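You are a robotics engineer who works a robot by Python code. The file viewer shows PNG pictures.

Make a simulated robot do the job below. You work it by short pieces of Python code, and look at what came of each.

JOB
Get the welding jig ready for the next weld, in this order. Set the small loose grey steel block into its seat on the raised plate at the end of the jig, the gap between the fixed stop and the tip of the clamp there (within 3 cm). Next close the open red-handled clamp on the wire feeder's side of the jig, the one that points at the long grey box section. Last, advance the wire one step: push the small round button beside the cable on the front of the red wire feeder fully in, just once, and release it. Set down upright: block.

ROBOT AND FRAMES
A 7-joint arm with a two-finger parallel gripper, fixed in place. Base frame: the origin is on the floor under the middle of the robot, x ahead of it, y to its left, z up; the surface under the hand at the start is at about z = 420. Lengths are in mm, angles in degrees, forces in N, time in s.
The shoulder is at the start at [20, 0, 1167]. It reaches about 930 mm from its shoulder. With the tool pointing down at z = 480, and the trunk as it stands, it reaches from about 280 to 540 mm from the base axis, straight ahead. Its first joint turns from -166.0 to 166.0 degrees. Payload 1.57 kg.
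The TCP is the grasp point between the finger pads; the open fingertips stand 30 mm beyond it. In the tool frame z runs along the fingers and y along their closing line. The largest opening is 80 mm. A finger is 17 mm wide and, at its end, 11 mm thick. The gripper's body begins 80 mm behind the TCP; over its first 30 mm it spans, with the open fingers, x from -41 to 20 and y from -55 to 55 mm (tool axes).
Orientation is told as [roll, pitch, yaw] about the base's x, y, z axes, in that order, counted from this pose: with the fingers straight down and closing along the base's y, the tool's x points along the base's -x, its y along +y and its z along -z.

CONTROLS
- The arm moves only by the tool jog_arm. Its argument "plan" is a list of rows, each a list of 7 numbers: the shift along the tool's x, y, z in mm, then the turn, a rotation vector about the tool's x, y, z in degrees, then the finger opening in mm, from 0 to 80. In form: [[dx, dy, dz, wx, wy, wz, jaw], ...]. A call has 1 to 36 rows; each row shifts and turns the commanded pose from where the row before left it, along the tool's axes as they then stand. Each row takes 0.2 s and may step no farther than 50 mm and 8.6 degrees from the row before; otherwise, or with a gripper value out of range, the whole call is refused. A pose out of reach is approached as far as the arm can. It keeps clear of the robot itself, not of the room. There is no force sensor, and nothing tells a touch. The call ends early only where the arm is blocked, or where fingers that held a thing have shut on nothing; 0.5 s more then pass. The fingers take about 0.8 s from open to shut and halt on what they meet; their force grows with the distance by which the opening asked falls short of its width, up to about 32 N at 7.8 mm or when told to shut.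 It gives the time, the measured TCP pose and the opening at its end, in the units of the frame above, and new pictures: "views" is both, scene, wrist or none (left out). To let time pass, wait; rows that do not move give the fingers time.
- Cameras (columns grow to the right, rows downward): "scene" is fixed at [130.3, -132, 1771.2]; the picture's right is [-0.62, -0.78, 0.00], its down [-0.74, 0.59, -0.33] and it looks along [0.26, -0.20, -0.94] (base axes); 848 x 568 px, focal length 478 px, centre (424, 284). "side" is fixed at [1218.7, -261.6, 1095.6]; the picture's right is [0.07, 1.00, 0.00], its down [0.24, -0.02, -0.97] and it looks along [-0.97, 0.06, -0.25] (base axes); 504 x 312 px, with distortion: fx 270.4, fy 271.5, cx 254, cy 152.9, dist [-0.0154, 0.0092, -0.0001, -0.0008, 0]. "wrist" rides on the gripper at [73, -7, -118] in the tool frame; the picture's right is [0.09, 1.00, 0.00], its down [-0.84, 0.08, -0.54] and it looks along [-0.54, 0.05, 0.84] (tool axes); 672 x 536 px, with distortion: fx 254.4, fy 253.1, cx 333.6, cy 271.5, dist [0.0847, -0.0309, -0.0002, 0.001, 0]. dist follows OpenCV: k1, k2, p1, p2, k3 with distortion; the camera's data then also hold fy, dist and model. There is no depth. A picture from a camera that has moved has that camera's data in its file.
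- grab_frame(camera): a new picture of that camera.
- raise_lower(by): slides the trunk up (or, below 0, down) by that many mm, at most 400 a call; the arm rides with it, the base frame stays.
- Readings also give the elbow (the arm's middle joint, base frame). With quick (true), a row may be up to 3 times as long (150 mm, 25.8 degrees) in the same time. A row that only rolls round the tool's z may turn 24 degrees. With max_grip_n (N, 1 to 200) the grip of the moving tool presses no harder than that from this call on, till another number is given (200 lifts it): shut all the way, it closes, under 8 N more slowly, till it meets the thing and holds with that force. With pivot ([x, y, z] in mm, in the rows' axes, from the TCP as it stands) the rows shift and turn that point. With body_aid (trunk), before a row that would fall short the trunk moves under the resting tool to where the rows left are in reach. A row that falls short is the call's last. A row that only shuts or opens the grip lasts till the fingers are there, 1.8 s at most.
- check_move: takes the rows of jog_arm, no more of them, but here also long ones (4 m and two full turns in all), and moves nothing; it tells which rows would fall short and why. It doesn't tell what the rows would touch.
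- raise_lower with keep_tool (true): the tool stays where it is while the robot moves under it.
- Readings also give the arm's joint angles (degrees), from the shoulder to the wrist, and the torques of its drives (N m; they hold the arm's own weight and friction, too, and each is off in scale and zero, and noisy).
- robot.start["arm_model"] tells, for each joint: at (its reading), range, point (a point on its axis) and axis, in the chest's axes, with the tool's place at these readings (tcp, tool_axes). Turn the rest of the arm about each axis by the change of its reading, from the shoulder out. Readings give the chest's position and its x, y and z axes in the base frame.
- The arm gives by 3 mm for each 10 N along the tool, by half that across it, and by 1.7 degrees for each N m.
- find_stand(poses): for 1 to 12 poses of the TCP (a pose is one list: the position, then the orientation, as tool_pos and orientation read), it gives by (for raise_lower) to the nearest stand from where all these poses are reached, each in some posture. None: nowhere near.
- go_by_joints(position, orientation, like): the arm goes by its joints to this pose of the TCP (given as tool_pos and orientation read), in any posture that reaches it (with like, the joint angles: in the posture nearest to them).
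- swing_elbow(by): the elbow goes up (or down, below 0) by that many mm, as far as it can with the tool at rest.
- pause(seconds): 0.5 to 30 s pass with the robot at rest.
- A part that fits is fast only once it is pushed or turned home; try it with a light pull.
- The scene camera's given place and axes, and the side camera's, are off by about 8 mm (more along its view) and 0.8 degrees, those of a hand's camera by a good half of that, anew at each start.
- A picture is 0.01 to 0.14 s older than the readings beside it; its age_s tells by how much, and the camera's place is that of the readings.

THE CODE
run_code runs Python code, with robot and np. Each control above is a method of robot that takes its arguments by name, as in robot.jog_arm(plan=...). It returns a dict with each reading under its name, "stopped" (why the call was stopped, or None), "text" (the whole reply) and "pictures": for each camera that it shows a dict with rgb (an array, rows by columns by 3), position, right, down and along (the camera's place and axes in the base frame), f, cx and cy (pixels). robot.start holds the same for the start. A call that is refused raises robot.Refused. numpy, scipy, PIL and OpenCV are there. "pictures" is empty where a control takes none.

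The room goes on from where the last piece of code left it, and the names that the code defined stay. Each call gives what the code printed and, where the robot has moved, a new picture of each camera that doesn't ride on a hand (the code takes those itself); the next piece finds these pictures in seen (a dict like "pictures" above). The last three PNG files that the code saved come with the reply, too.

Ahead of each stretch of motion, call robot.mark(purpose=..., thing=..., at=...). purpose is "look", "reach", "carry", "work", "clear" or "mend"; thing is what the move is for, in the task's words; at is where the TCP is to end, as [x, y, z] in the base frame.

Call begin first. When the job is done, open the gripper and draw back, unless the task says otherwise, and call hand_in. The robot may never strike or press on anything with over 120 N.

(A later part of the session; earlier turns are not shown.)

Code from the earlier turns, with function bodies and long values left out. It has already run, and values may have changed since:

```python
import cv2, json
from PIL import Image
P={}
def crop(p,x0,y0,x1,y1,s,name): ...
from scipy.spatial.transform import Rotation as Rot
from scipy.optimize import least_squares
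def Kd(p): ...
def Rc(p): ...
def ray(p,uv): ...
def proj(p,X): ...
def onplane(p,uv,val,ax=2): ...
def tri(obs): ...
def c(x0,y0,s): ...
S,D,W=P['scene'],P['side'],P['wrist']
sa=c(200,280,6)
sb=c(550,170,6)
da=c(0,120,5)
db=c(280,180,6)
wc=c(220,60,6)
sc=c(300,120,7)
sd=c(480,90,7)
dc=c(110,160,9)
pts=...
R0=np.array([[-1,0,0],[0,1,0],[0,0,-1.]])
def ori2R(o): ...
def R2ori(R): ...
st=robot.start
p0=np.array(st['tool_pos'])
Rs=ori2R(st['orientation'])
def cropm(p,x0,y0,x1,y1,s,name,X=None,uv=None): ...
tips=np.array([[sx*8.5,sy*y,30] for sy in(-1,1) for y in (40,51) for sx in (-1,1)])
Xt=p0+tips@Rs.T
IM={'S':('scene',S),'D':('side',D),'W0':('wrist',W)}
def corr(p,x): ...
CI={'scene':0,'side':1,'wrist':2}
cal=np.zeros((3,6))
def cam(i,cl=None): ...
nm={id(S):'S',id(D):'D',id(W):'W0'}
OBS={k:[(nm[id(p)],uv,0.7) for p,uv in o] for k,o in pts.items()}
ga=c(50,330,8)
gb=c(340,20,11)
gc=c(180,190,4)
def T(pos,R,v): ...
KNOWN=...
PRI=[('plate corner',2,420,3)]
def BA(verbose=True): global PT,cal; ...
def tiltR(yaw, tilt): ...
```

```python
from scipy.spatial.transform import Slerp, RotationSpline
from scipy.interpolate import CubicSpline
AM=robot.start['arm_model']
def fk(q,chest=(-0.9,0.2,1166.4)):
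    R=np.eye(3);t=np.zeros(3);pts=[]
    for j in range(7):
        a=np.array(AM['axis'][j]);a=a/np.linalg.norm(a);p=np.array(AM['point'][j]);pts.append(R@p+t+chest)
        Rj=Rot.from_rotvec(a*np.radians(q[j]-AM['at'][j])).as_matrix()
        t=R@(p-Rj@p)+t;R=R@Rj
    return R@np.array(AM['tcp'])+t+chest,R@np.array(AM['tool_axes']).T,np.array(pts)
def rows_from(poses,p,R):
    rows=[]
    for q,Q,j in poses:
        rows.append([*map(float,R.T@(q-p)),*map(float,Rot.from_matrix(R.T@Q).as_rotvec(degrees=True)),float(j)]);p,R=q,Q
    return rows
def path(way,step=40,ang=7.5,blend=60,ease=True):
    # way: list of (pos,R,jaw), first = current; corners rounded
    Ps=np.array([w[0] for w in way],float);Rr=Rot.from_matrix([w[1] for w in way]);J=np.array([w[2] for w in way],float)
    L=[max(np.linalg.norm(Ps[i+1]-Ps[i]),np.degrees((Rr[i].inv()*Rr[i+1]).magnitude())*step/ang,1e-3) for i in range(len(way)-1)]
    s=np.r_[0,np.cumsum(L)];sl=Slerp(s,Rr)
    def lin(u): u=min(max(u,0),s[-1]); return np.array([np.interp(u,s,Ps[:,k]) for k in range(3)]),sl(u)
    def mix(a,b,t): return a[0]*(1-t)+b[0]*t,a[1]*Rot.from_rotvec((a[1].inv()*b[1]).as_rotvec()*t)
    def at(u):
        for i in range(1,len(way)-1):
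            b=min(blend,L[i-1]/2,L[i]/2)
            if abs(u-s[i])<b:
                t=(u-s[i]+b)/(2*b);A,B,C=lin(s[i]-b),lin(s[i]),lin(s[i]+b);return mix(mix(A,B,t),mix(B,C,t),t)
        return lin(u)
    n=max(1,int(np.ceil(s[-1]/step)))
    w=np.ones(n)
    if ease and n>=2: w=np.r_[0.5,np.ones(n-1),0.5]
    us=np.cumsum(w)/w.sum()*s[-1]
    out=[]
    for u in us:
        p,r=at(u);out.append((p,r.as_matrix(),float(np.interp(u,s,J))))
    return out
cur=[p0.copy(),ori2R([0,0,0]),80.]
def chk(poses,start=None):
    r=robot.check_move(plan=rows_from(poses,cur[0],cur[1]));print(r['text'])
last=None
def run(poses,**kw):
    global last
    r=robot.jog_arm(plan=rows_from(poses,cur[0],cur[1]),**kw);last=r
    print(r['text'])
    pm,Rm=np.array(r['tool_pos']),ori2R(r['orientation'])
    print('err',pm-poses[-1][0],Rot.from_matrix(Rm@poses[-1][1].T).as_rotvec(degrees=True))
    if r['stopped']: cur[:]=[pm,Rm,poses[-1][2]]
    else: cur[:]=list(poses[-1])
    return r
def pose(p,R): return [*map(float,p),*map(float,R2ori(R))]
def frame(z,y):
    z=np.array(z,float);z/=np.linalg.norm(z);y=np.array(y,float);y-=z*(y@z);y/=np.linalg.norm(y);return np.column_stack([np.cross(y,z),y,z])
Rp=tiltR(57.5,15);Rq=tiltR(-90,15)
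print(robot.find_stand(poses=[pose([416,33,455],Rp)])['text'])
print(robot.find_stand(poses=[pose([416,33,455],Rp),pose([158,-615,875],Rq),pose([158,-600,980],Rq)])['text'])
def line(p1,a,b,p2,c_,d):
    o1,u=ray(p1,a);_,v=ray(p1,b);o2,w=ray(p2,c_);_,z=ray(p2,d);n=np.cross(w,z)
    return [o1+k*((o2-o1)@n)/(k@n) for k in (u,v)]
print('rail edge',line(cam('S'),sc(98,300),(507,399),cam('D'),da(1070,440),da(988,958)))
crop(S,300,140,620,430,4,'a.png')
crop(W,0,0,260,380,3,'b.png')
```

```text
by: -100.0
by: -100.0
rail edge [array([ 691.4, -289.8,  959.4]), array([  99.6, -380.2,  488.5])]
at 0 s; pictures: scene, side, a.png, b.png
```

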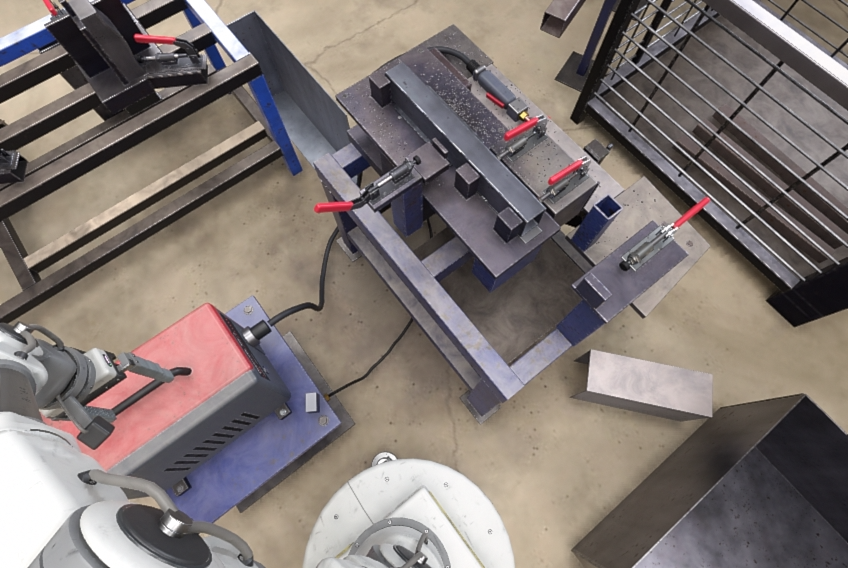

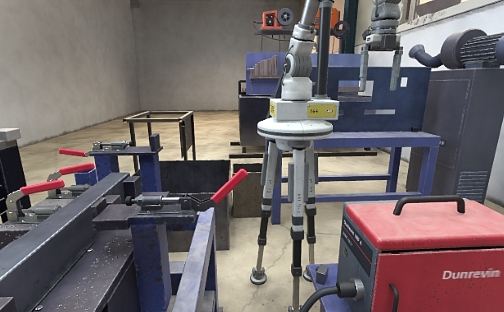

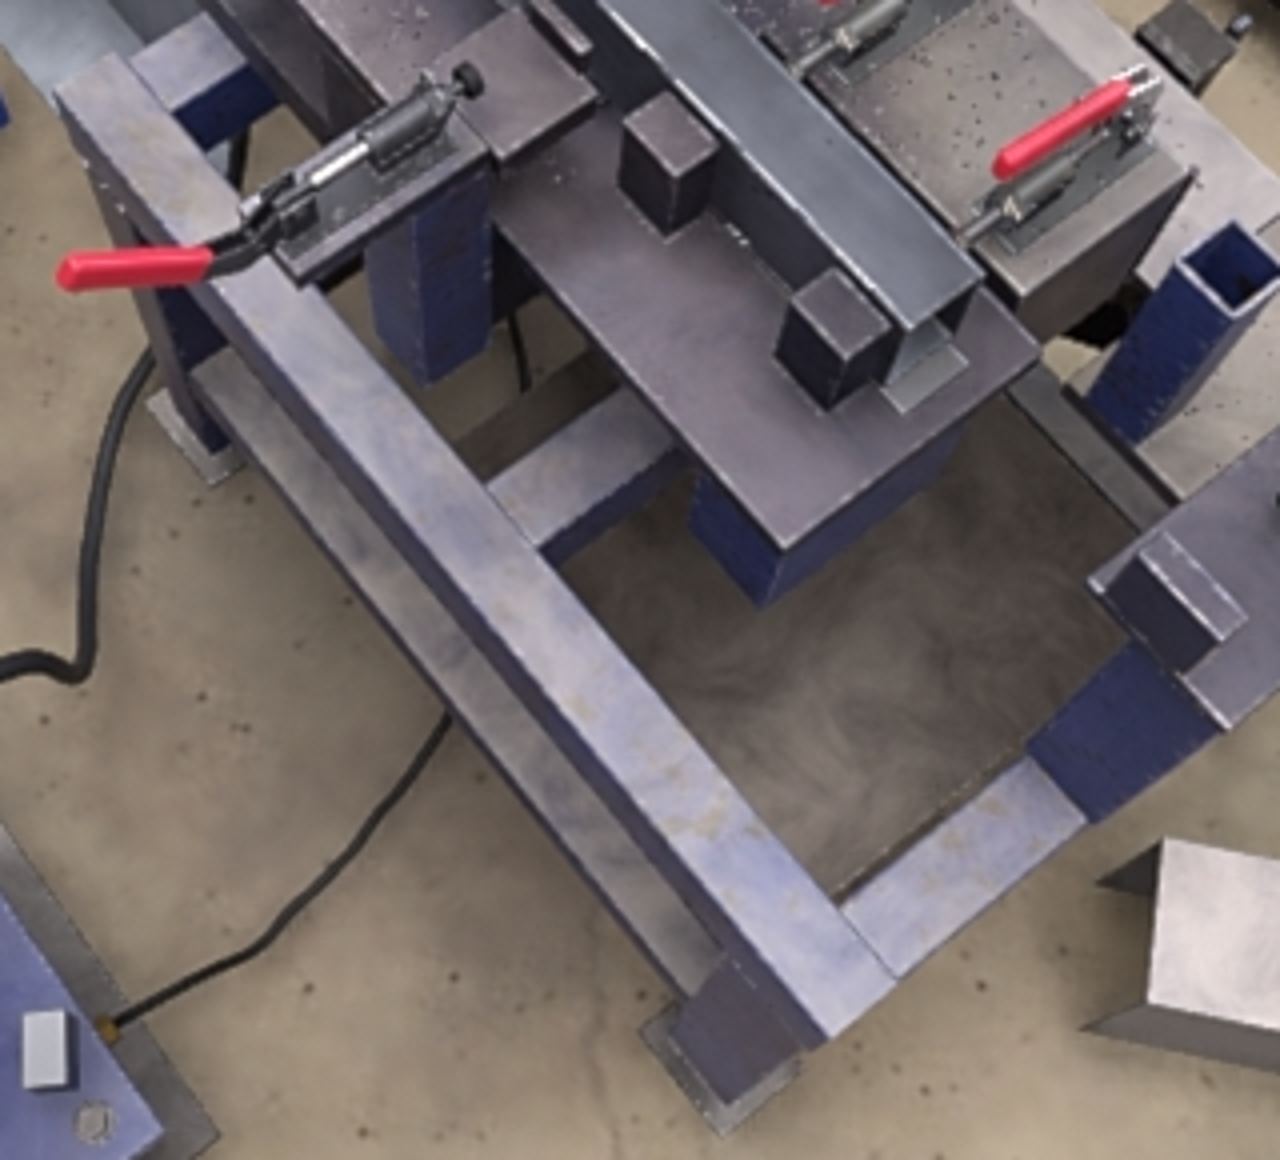

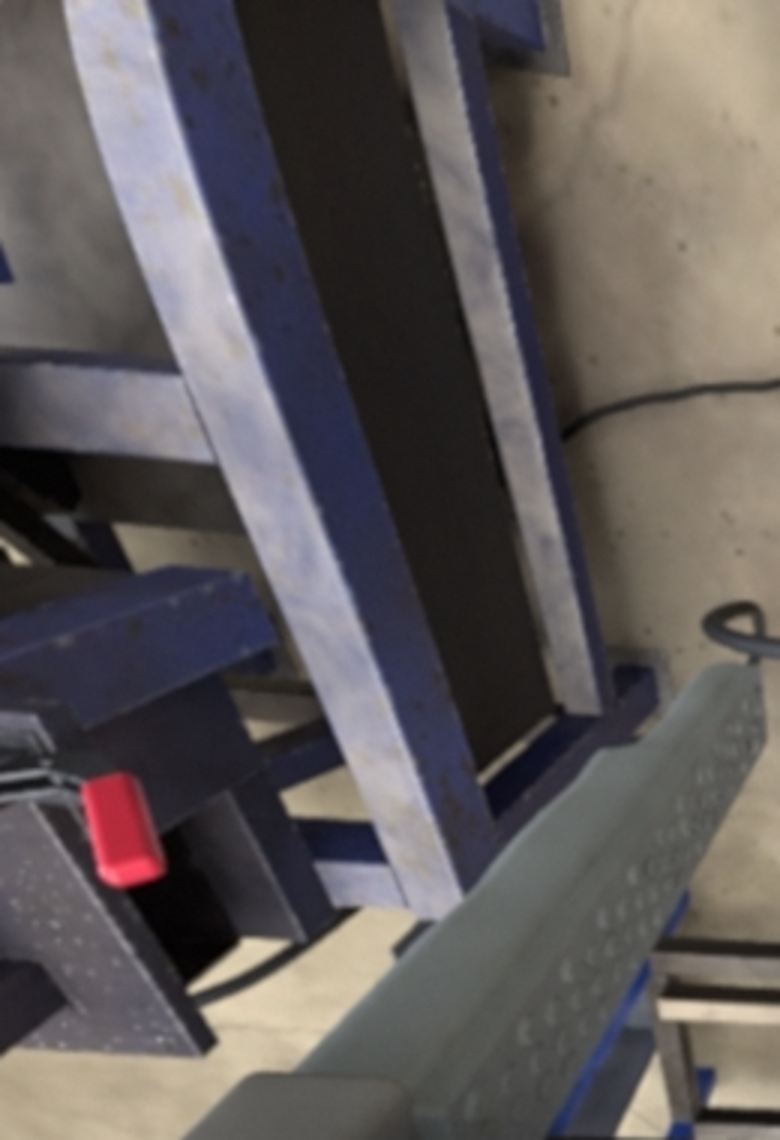

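```python
we=c(0,0,3);se=c(300,140,4)
OBS['handle tip'].append(('W0',we(133,865),1.5))
OBS['cross1']=[('S',se(487,487),0.7),('W0',we(218,463),1.0)]
OBS['cross2']=[('S',se(538,549),0.7),('W0',we(185,373),1.0)]
BA(False);print(PT['cross1'],PT['handle tip'])
B=np.mean([PT['b%d'%i] for i in (1,2,3,4)],0);print(B)
G=np.array([B[0],B[1],460])+3*np.array([np.cos(np.radians(237)),np.sin(np.radians(237)),0])
pre=G-Rp[:,2]*165
robot.mark(purpose='reach',thing='small loose grey steel block',at=list(map(float,G)))
r=robot.raise_lower(by=-100);print(r['text'])
cur[0]=np.array(r['tool_pos'])
ps=path([tuple(cur),(np.array([385,-10,830.]),tiltR(35,8),80),(pre,Rp,80)],blend=110)
chk(ps)
```

```text
cost 10.505908011946874
[[-0.28  6.45 -6.55 -0.44  0.31  0.41]
 [ 0.79  3.01  4.31  0.05  0.19  0.17]
 [ 6.11  1.85  8.75 -0.16 -0.21 -0.18]]
[ 524.2 -426.8  558.4] [ 637.1 -244.4  903.3]
[416.2  32.4 463.8]
time_s: 1.8
tool_pos: [438.1, 148.4, 1004.9]
orientation: [-0.1, 0.1, 0.0]
finger_gap: 79.9
joint angles: [-18.7, 18.4, 1.1, 106.9, -0.4, 54.7, 20.0]
joint torques: [0.93, -11.47, -0.89, -6.11, -0.15, 0.04, -0.05]
elbow: [158.6, 46.0, 1400.3]
trunk travel left (down, up): [-247.0, 233.0]
chest position: [-0.2, 0.7, 1069.2]
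chest axes: [[1.0, 0.0, 0.0], [0.0, 1.0, 0.0], [0.0, 0.0, 1.0]]
every row is in reach
at 2 s; pictures: scene, side
```

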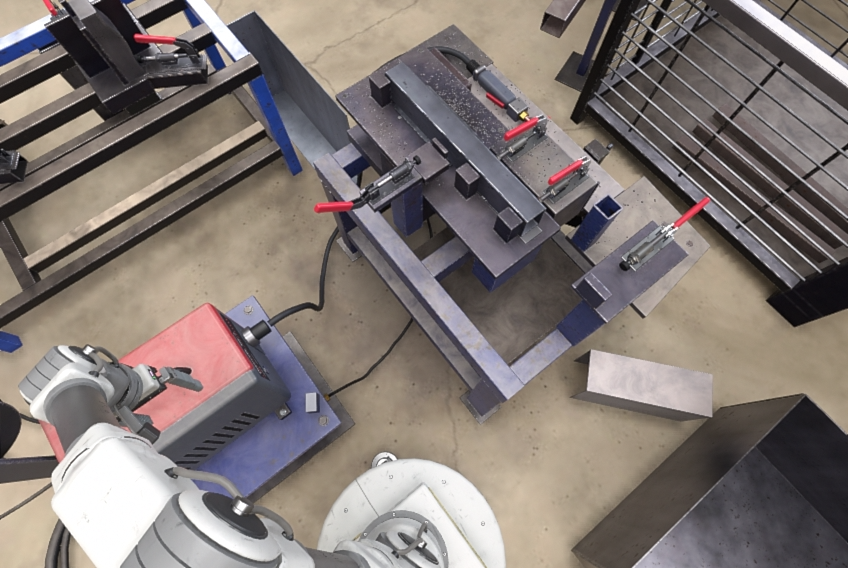

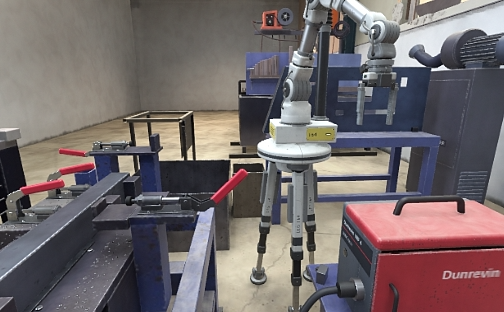

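```python
def snap(name,camn='wrist'):
    r=robot.grab_frame(camera=camn);IM[name]=(camn,r['pictures'][camn]);return cam(name)
snap('W1')
r=run(ps)
w=snap('W2')
cropm(w,0,0,672,536,2,'a.png',[PT[k] for k in ['b1','b2','b3','b4','button','plate corner','bolt','footbolt']])
```

```text
time_s: 4.8
tool_pos: [393.3, -6.0, 618.0]
orientation: [0.1, -15.0, 57.5]
finger_gap: 79.9
joint angles: [20.9, 68.1, 11.6, 118.3, -21.1, -10.6, -53.5]
joint torques: [0.48, -15.71, 0.17, -0.6, -0.14, -0.13, -0.09]
elbow: [345.0, -116.4, 1172.7]
joints allow a turn about the tool's z of: [360.0, -220.0]
trunk travel left (down, up): [-247.0, 233.0]
chest position: [-0.2, 0.7, 1069.2]
chest axes: [[1.0, 0.0, 0.0], [0.0, 1.0, 0.0], [0.0, 0.0, 1.0]]
err [ 1.7  0.2 -1.4] [0.1 0.1 0. ]
at 5 s; pictures: scene, side, a.png
```

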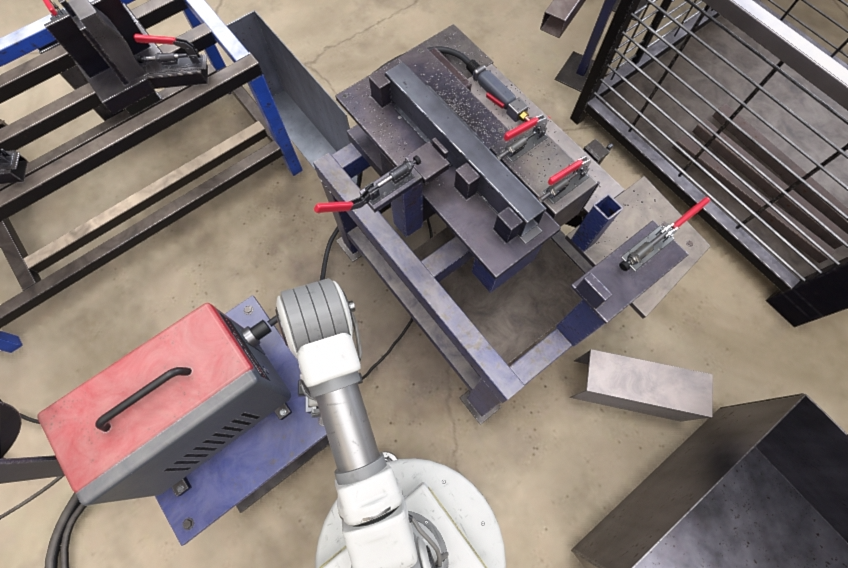

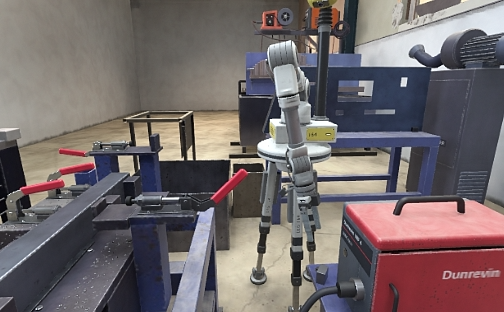

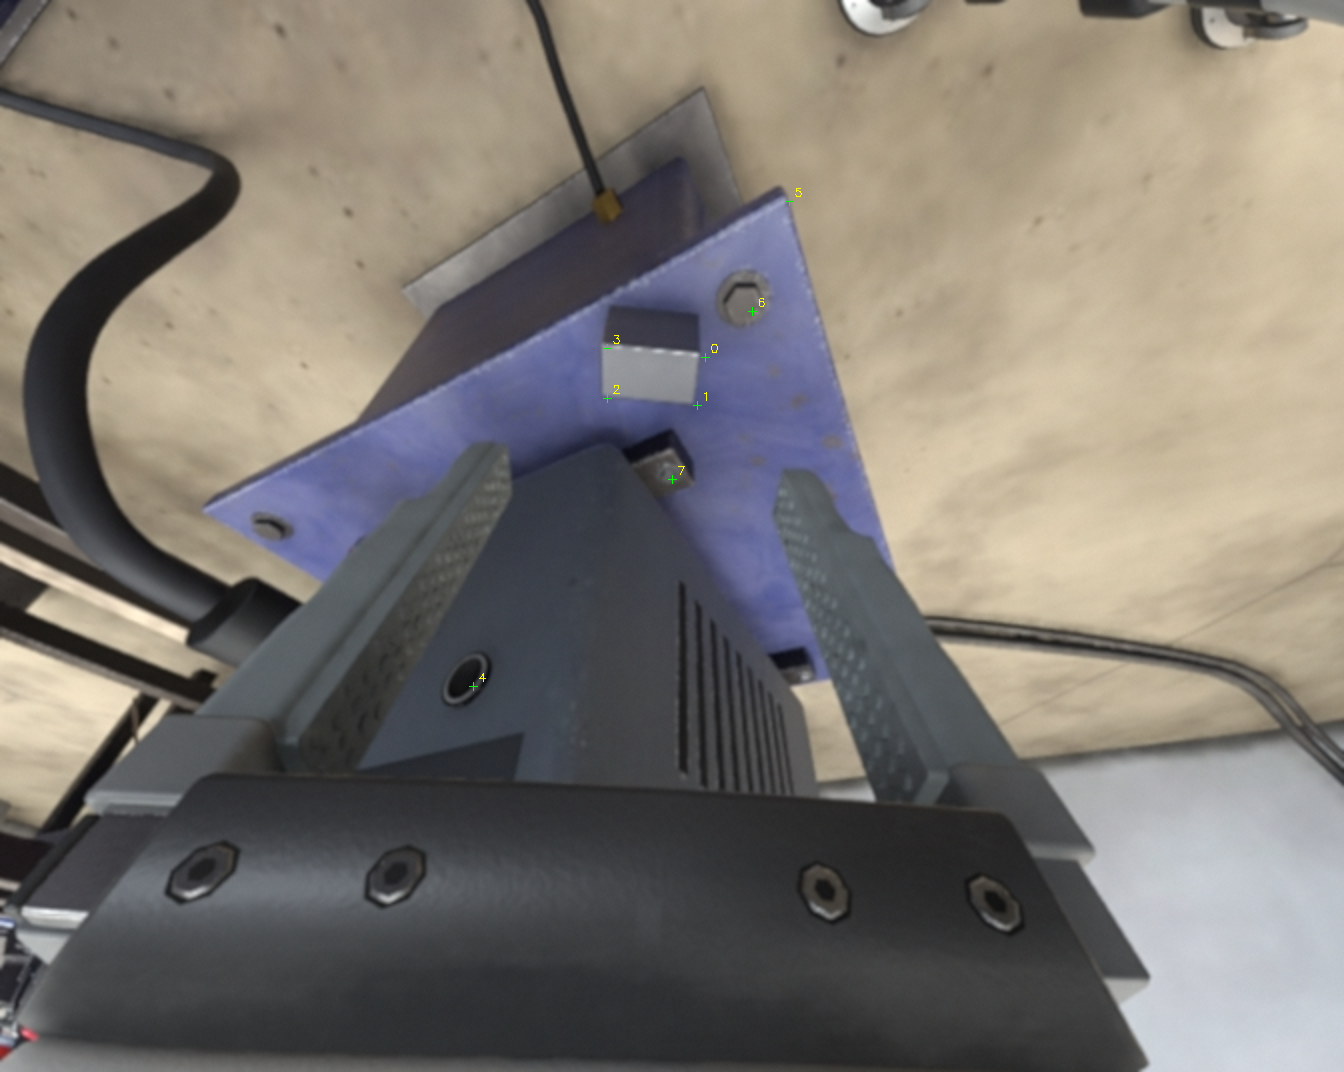

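```python
crop(w,280,80,420,260,6,'a.png')
crop(w,205,310,265,370,14,'b.png')
crop(cam('W1'),200,60,360,240,6,'c.png')
```

```text
at 5 s; pictures: a.png, b.png, c.png
```

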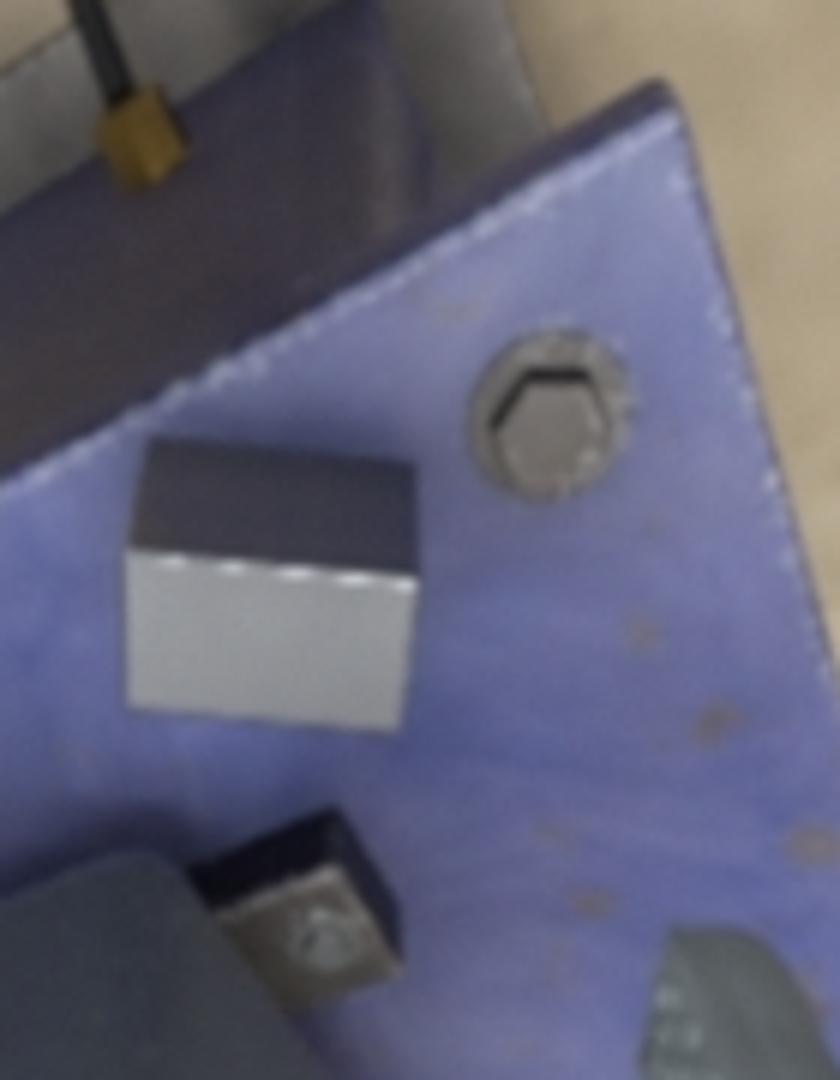

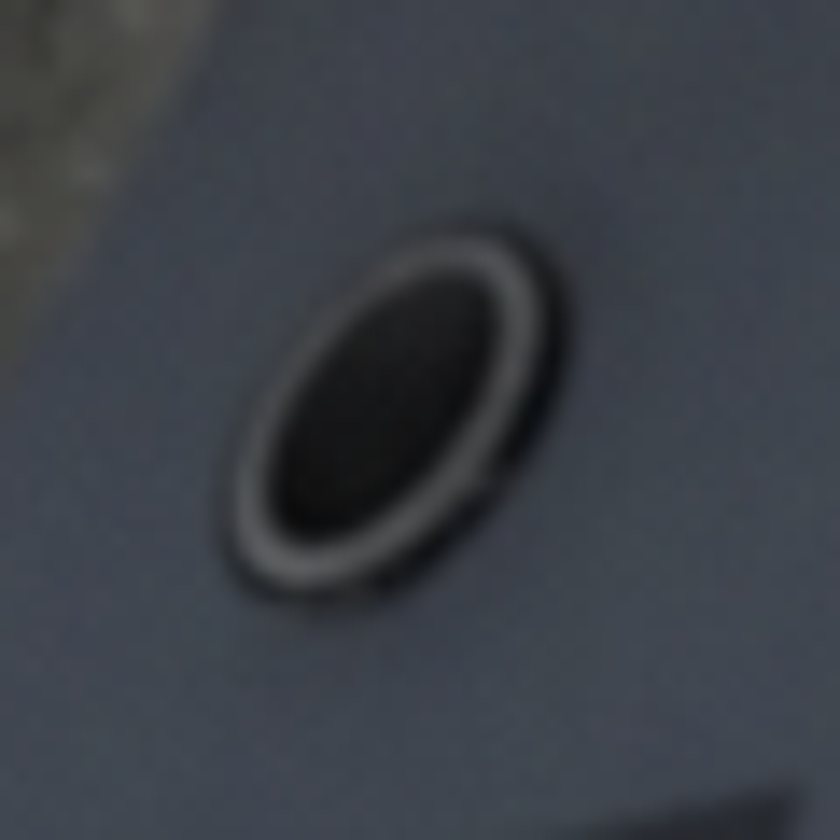

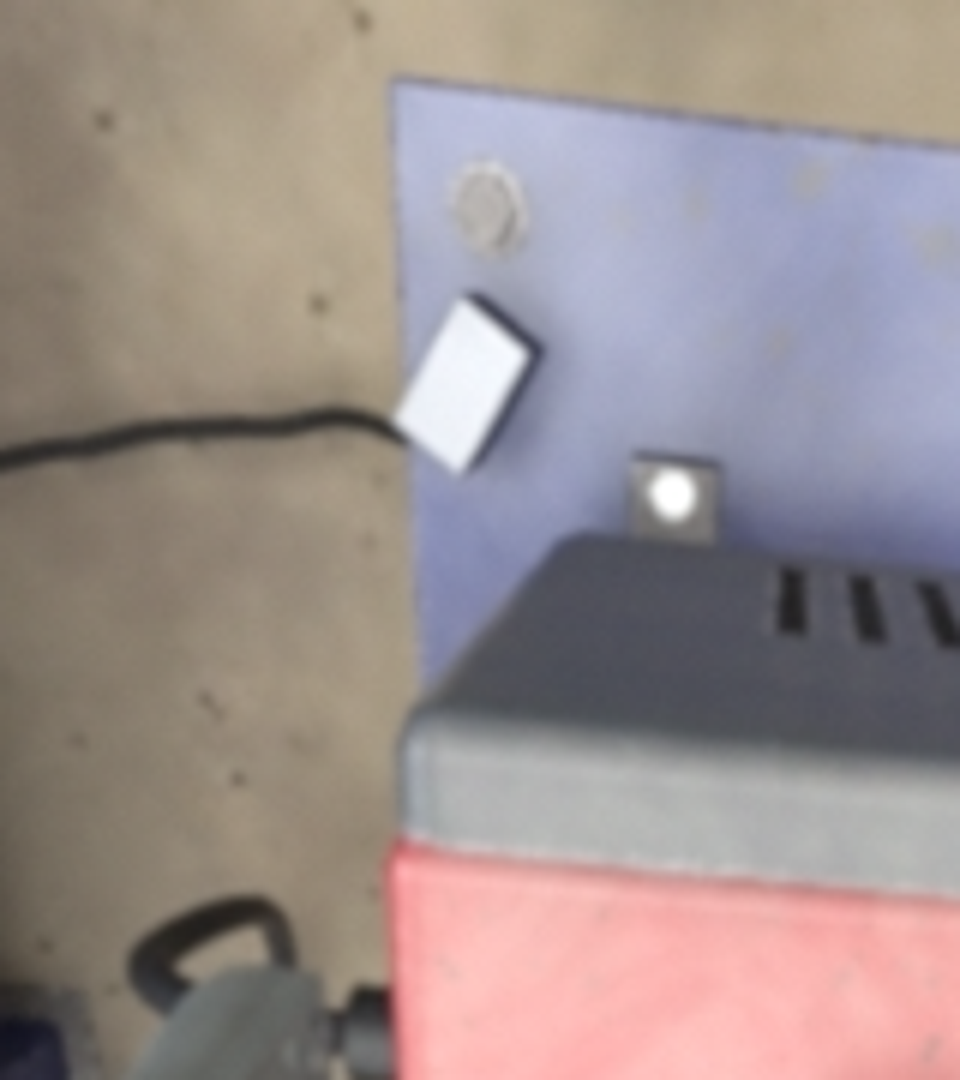

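```python
a2=c(280,80,6);b2=c(205,310,14);a1=c(200,60,6);h=c(0,0,2)
def add(i,d,s=0.6):
    for k,uv in d.items(): OBS.setdefault(k,[]).append((i,uv,s))
add('W2',{'b1':a2(418,580),'b2':a2(400,731),'b3':a2(127,706),'b4':a2(126,550),'plate corner':a2(680,108),'bolt':a2(553,428),'footbolt':a2(325,940),'button':b2(388,410),'far corner':h(204,511),'bolt2':h(268,527),'floorplate1':h(703,88),'floorplate2':h(403,290)})
add('W1',{'b1':a1(465,296),'b2':a1(531,351),'b3':a1(458,476),'b4':a1(394,421),'plate corner':a1(393,78),'bolt':a1(484,208),'footbolt':a1(673,493)})
add('S',{'far corner':sa(318,93),'bolt2':sa(287,178),'floorplate1':sa(931,862),'floorplate2':sa(540,310)})
OBS['button']=[(i,uv,1.0 if i!='W2' else .6) for i,uv,s in OBS['button']]
BA()
w=cam('W2')
for uv in [(490,238),(285,585),(480,272),(300,542)]: print(onplane(w,b2(*uv),PT['button'][1],1))
for uv in [(152,437),(415,463)]: print(onplane(w,a2(*uv),420))
```

```text
cost 15.031977063057957
[[-0.95  7.68 -7.7  -0.64  0.23  0.51]
 [ 0.5   2.77  2.15  0.02  0.26  0.01]
 [ 7.05  1.72  8.45 -0.07 -0.07 -0.01]]
plate corner [330.8   1.1 420.2] S:0.4 D:0.2 W0:0.3 W2:0.2 W1:0.1
bolt [364.   33.6 428.6] S:0.6 W0:0.5 W2:0.2 W1:0.3
footbolt [445.8 106.  446.3] S:0.3 W0:0.2 W2:0.1 W1:0.2
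b1 [389.9  31.5 462.9] S:0.4 W0:0.5 D:0.3 W2:0.1 W1:0.2
b2 [404.   54.6 465.4] S:0.1 W0:0.2 D:0.3 W2:0.1 W1:0.1
b3 [445.4  28.3 465.5] S:0.2 W0:0.2 D:0.4 W2:0.2 W1:0.6
b4 [430.5   4.9 463.9] S:0.1 W0:0.5 D:0.0 W2:0.0 W1:0.4
button [519.6  58.7 599.8] S:0.7 D:0.6 W2:0.1
handle tip [ 638.5 -245.5  904.2] S:0.4 D:0.3 W0:1.4
handle base [ 636.7 -320.   832.2] S:0.7 D:0.7
clamp pad [ 638.8 -506.9  839. ] S:0.4 D:0.4
end handle tip [ 159.2 -950.9  844. ] S:0.1 D:0.1
end handle base [ 159.4 -853.9  830.1] S:0.0 D:0.0
end pad [ 160.8 -671.   870.8] S:0.5 D:0.9
stop top front-right [ 187.7 -571.3  905.3] S:0.2 D:0.5
stop top front-left [ 188.2 -588.3  905.6] S:0.2 D:0.4
stop top back-right [ 132.3 -572.5  902.7] S:0.1 D:0.2
rplate front right [ 198.2 -571.   842.8] S:0.4 D:0.9
rplate back right [  98.1 -571.8  842.4] S:0.1 D:0.1
closed1 tip [ 553.2 -696.8  855.3] S:0.1 D:0.1
closed1 base [ 552.8 -802.3  835. ] S:0.1 D:0.1
closed2 tip [ 405.  -697.1  854.5] S:0.0 D:0.0
closed2 base [ 402.5 -801.5  835.1] S:0.4 D:0.5
conn [629.4  -2.8 565.6] S:0.2 D:0.0 W0:0.2
feeder top corner [680.9  62.5 743.7] S:1.1 D:0.2 W0:0.9
shelf corner [ 676.1 -571.6  812.3] S:0.2 D:0.1
box end [ 370.8 -610.3  817.1] S:0.0 D:0.0
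cross1 [ 526.1 -429.4  559.2] S:0.5 W0:0.8
cross2 [ 468.  -428.9  557.7] S:0.0 W0:0.0
far corner [793.7   1.9 421.7] W2:0.2 S:0.6
bolt2 [765.   33.9 423.7] W2:0.2 S:0.4
floorplate1 [362.4   2.4  -0.7] W2:0.0 S:0.1
floorplate2 [784.3   1.9  17.8] W2:0.1 S:0.1
known S [-0.7  1. ]
known S [-0.5  0.7]
known D [0.  0.1]
known D [-0.2  0. ]
known W0 [1.8 0.5]
known W0 [-2.4 -0.4]
[515.4  58.7 588.5]
[523.8  58.7 610.3]
[515.3  58.7 591. ]
[523.7  58.7 607.5]
[430.6   5.7 420. ]
[389.6  31.5 420. ]
at 5 s; pictures: none, as the robot has not moved
```

```python
def sync():
    cur[0]=np.array(last['tool_pos']);cur[1]=ori2R(last['orientation'])
sync()
B=np.mean([PT['b%d'%i] for i in (1,2,3,4)],0)
G=np.array([B[0],B[1],461])+3*np.array([np.cos(np.radians(237)),np.sin(np.radians(237)),0])
Rp=tiltR(57.3,15)
robot.mark(purpose='reach',thing='small loose grey steel block',at=list(map(float,G)))
ps=path([tuple(cur),(G,Rp,70)],step=30)
r=run(ps)
w=snap('W3')
cropm(w,0,0,672,536,2,'a.png',[PT[k] for k in ['b1','b2','b3','b4','button','plate corner','bolt','footbolt']])
```

```text
time_s: 6.6
tool_pos: [415.0, 27.5, 460.5]
orientation: [-0.1, -15.0, 57.6]
finger_gap: 71.1
joint angles: [14.2, 93.2, 10.3, 92.5, -20.8, -11.1, -52.1]
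joint torques: [0.79, -16.43, 0.42, -0.52, -0.1, -0.09, -0.05]
elbow: [368.1, -83.0, 1015.2]
joints allow a turn about the tool's z of: [350.0, -220.0]
trunk travel left (down, up): [-247.0, 233.0]
chest position: [-0.2, 0.7, 1069.2]
chest axes: [[1.0, 0.0, 0.0], [0.0, 1.0, 0.0], [0.0, 0.0, 1.0]]
err [-0.8  0.2 -0.5] [-0.1 -0.1  0.3]
at 7 s; pictures: scene, side, a.png
```

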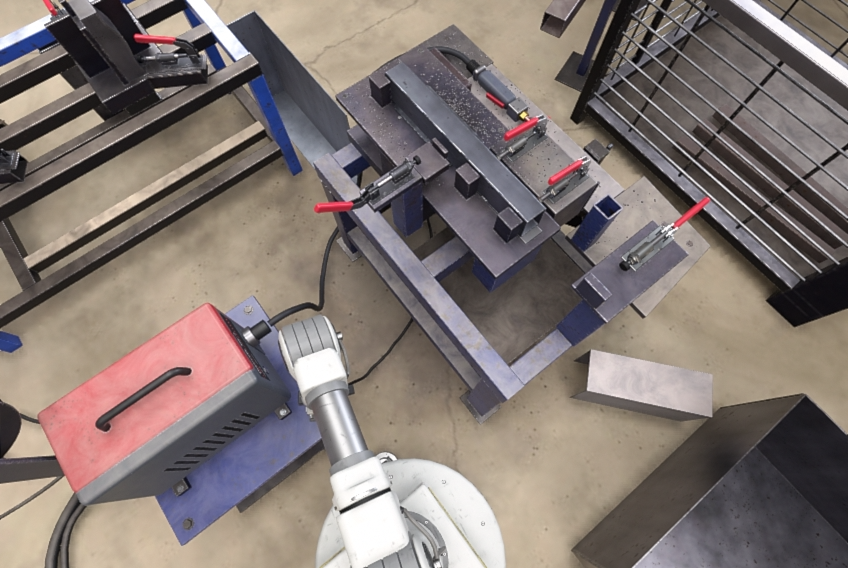

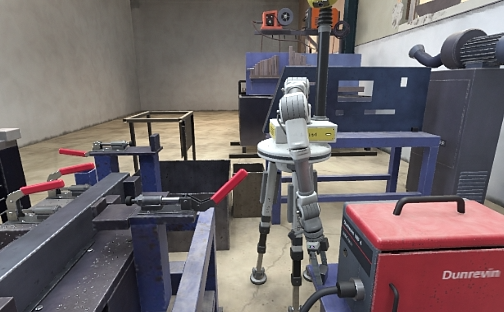

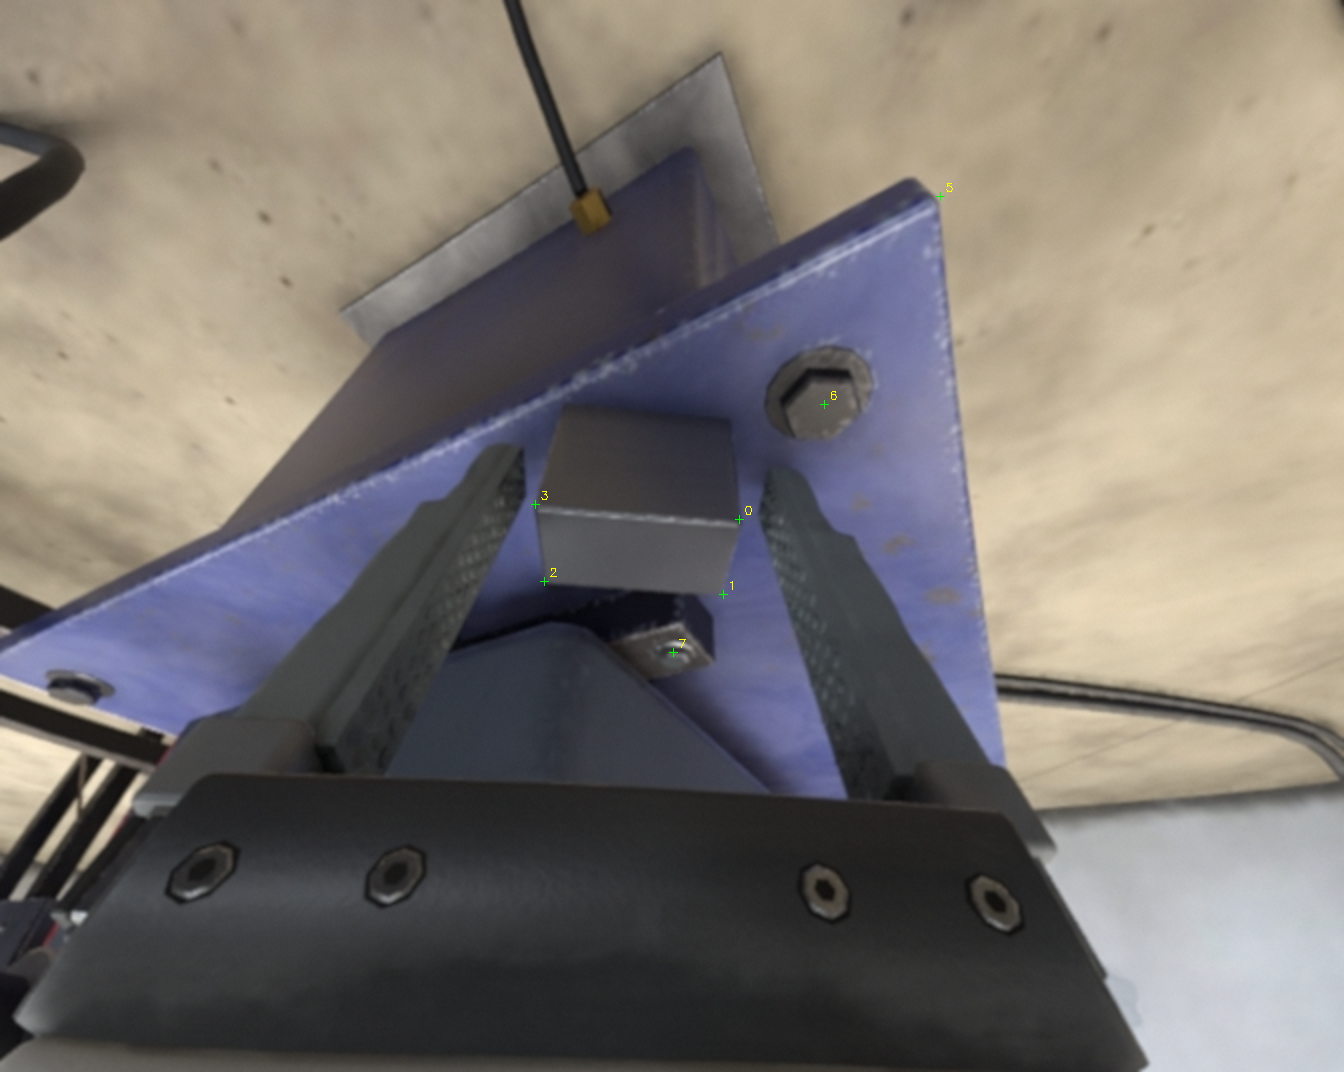

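```python
add('W3',{'b1':h(741,521),'b2':h(721,594),'b3':h(546,583),'b4':h(535,507),'plate corner':h(939,198),'bolt':h(822,407),'footbolt':h(675,653),'bolt2':h(74,692),'floorplate1':h(721,53),'floorplate2':h(341,312)})
r=run([(cur[0],cur[1],0)])
pg,Rg=np.array(r['tool_pos']),ori2R(r['orientation'])
BA(False)
w=snap('W4')
cropm(w,0,0,672,536,2,'a.png',[PT[k] for k in ['b1','b2','b3','b4']])
for k in ['end pad','stop top front-left','stop top back-right','rplate front right','button']: print(k,PT[k])
cur[0]=pg;cur[1]=Rg
above=np.array([160,-614,975.])
ps=path([tuple(cur),(pg+[-12,-22,150],Rp,0),(np.array([385,-200,860.]),tiltR(0,15),0),(np.array([280,-480,1000.]),tiltR(-60,15),0),(above,Rq,0)],step=40,blend=140)
print(len(ps));chk(ps)
print(np.array([p[0] for p in ps]))
```

```text
time_s: 7.7
tool_pos: [415.0, 27.3, 461.0]
orientation: [-0.2, -14.9, 57.1]
finger_gap: 49.8
joint angles: [14.1, 93.1, 10.3, 92.7, -20.5, -11.3, -51.9]
joint torques: [0.33, -15.53, 0.39, -0.66, -0.08, -0.22, -0.05]
elbow: [368.6, -84.4, 1016.7]
joints allow a turn about the tool's z of: [350.0, -220.0]
trunk travel left (down, up): [-247.0, 233.0]
chest position: [-0.2, 0.7, 1069.2]
chest axes: [[1.0, 0.0, 0.0], [0.0, 1.0, 0.0], [0.0, 0.0, 1.0]]
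err [-0.8 -0.   0. ] [-0.2 -0.1 -0.3]
cost 20.02499555118071
[[ 0.21  8.83 -7.57 -0.7   0.29  0.45]
 [-0.44  1.87  2.27  0.08  0.2  -0.01]
 [ 6.2   1.23  8.16  0.06 -0.07 -0.13]]
end pad [ 160.4 -670.7  870.6]
stop top front-left [ 187.8 -588.1  905.5]
stop top back-right [ 131.9 -572.3  902.5]
rplate front right [ 197.9 -570.8  842.6]
button [520.5  58.1 599.8]
26
every row is in reach
[[ 413.4   24.4  480.5]
 [ 410.3   18.7  519.4]
 [ 407.3   12.2  558. ]
 [ 404.4    1.1  594.6]
 [ 401.8  -15.1  628.9]
 [ 399.4  -36.2  661.1]
 [ 397.2  -61.1  691.6]
 [ 395.   -86.2  722. ]
 [ 392.8 -111.3  752.4]
 [ 389.8 -137.   781.8]
 [ 385.4 -163.8  809.3]
 [ 379.6 -191.9  834.9]
 [ 372.3 -221.1  858.6]
 [ 363.5 -251.5  880.3]
 [ 353.2 -283.1  900.1]
 [ 341.5 -315.9  918. ]
 [ 329.  -349.4  934.7]
 [ 316.4 -382.9  951.4]
 [ 303.6 -416.3  967.8]
 [ 288.4 -448.9  980.2]
 [ 270.3 -480.6  987.8]
 [ 249.2 -511.4  990.6]
 [ 225.2 -541.1  988.5]
 [ 199.1 -570.3  983.2]
 [ 173.  -599.4  977.7]
 [ 160.  -614.   975. ]]
at 8 s; pictures: scene, side, a.png
```

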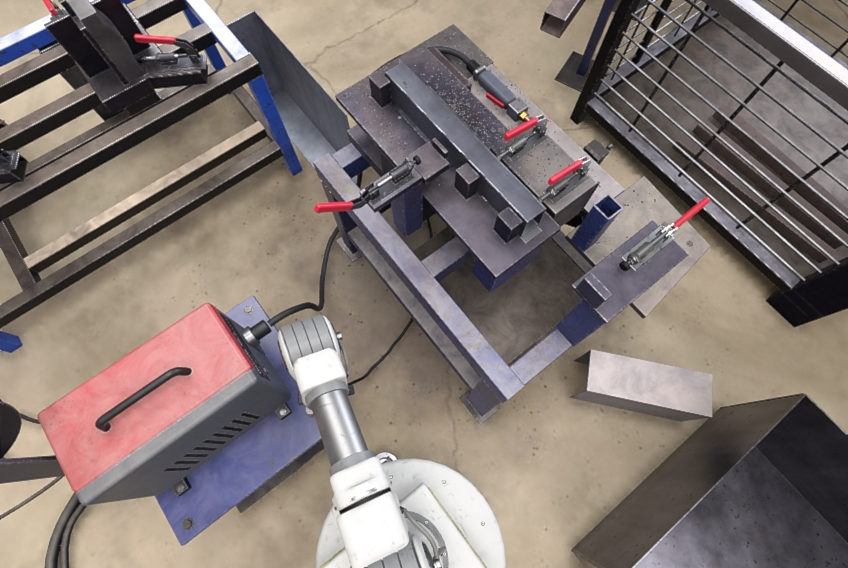

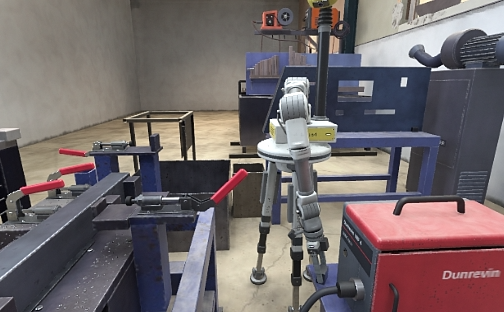

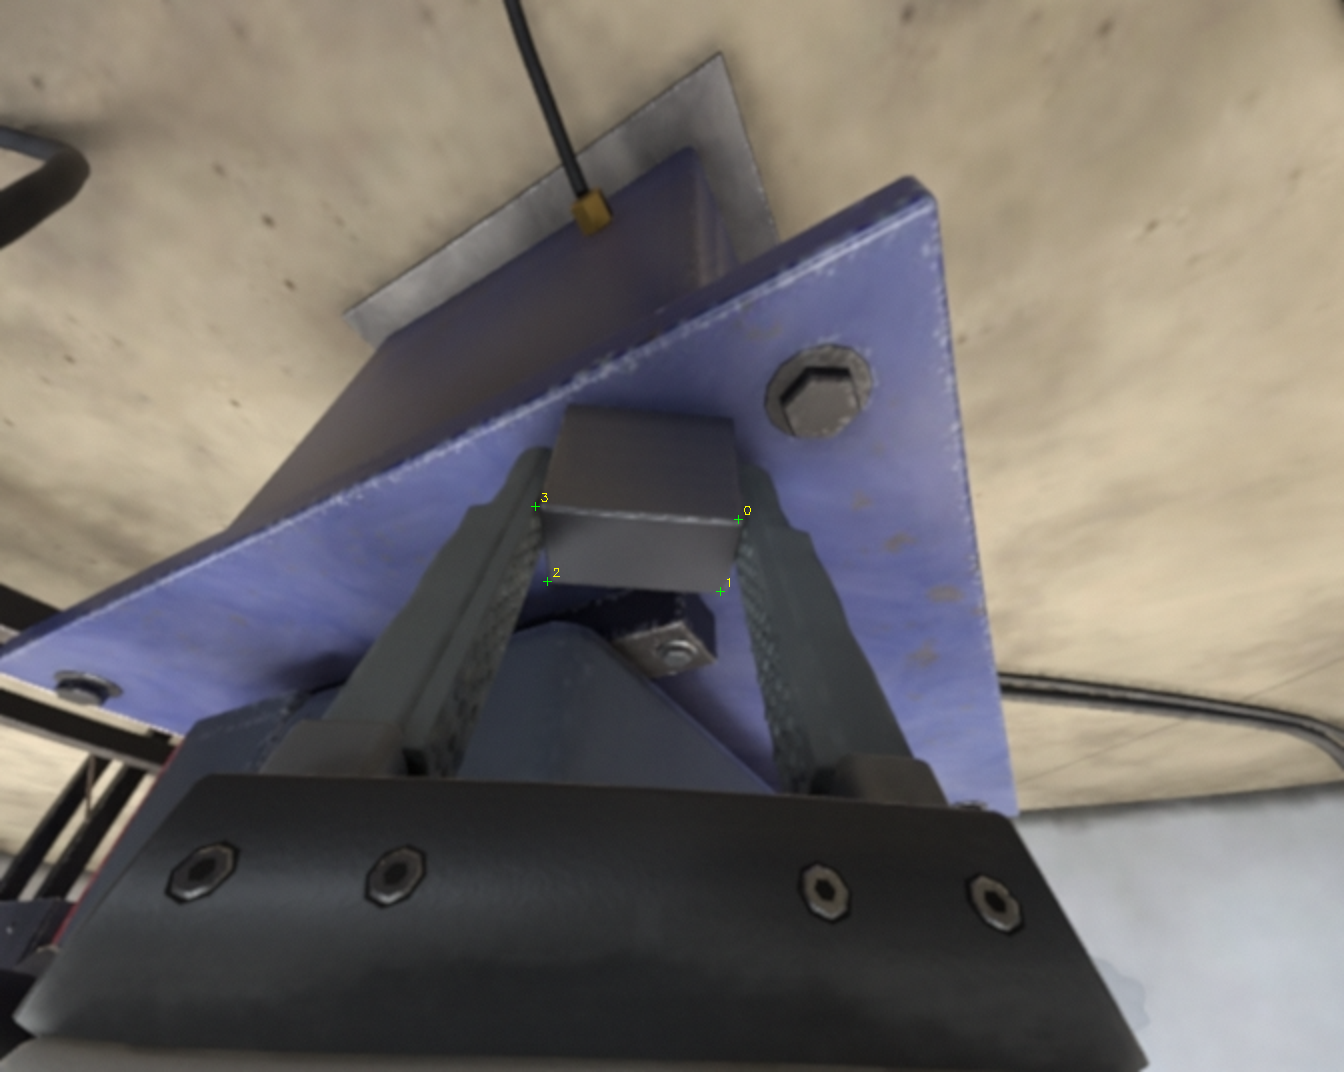

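```python
robot.mark(purpose='carry',thing='small loose grey steel block to its seat',at=[160,-614,884])
r=run(ps)
w=snap('W5');snap('S5','scene');snap('D5','side')
ks=['end pad','stop top front-left','stop top front-right','stop top back-right','rplate front right','rplate back right','box end','closed2 tip']
cropm(w,0,0,672,536,2,'a.png',[PT[k] for k in ks])
crop(cam('D5'),90,80,200,170,10,'b.png')
```

```text
time_s: 13.5
tool_pos: [158.7, -616.4, 975.3]
orientation: [0.2, -14.8, -89.9]
finger_gap: 49.9
joint angles: [67.3, 40.9, -14.2, 77.5, 8.3, 48.2, 8.1]
joint torques: [0.98, -20.92, -2.8, -8.57, -0.25, -0.51, -0.11]
elbow: [114.2, -245.2, 1319.3]
joints allow a turn about the tool's z of: [190.0, -210.0]
trunk travel left (down, up): [-247.0, 233.0]
chest position: [-0.2, 0.4, 1069.3]
chest axes: [[1.0, 0.0, 0.0], [0.0, 1.0, 0.0003], [0.0, -0.0003, 1.0]]
err [-1.3 -2.4  0.3] [ 0.2 -0.2  0.2]
at 14 s; pictures: scene, side, a.png, b.png
```

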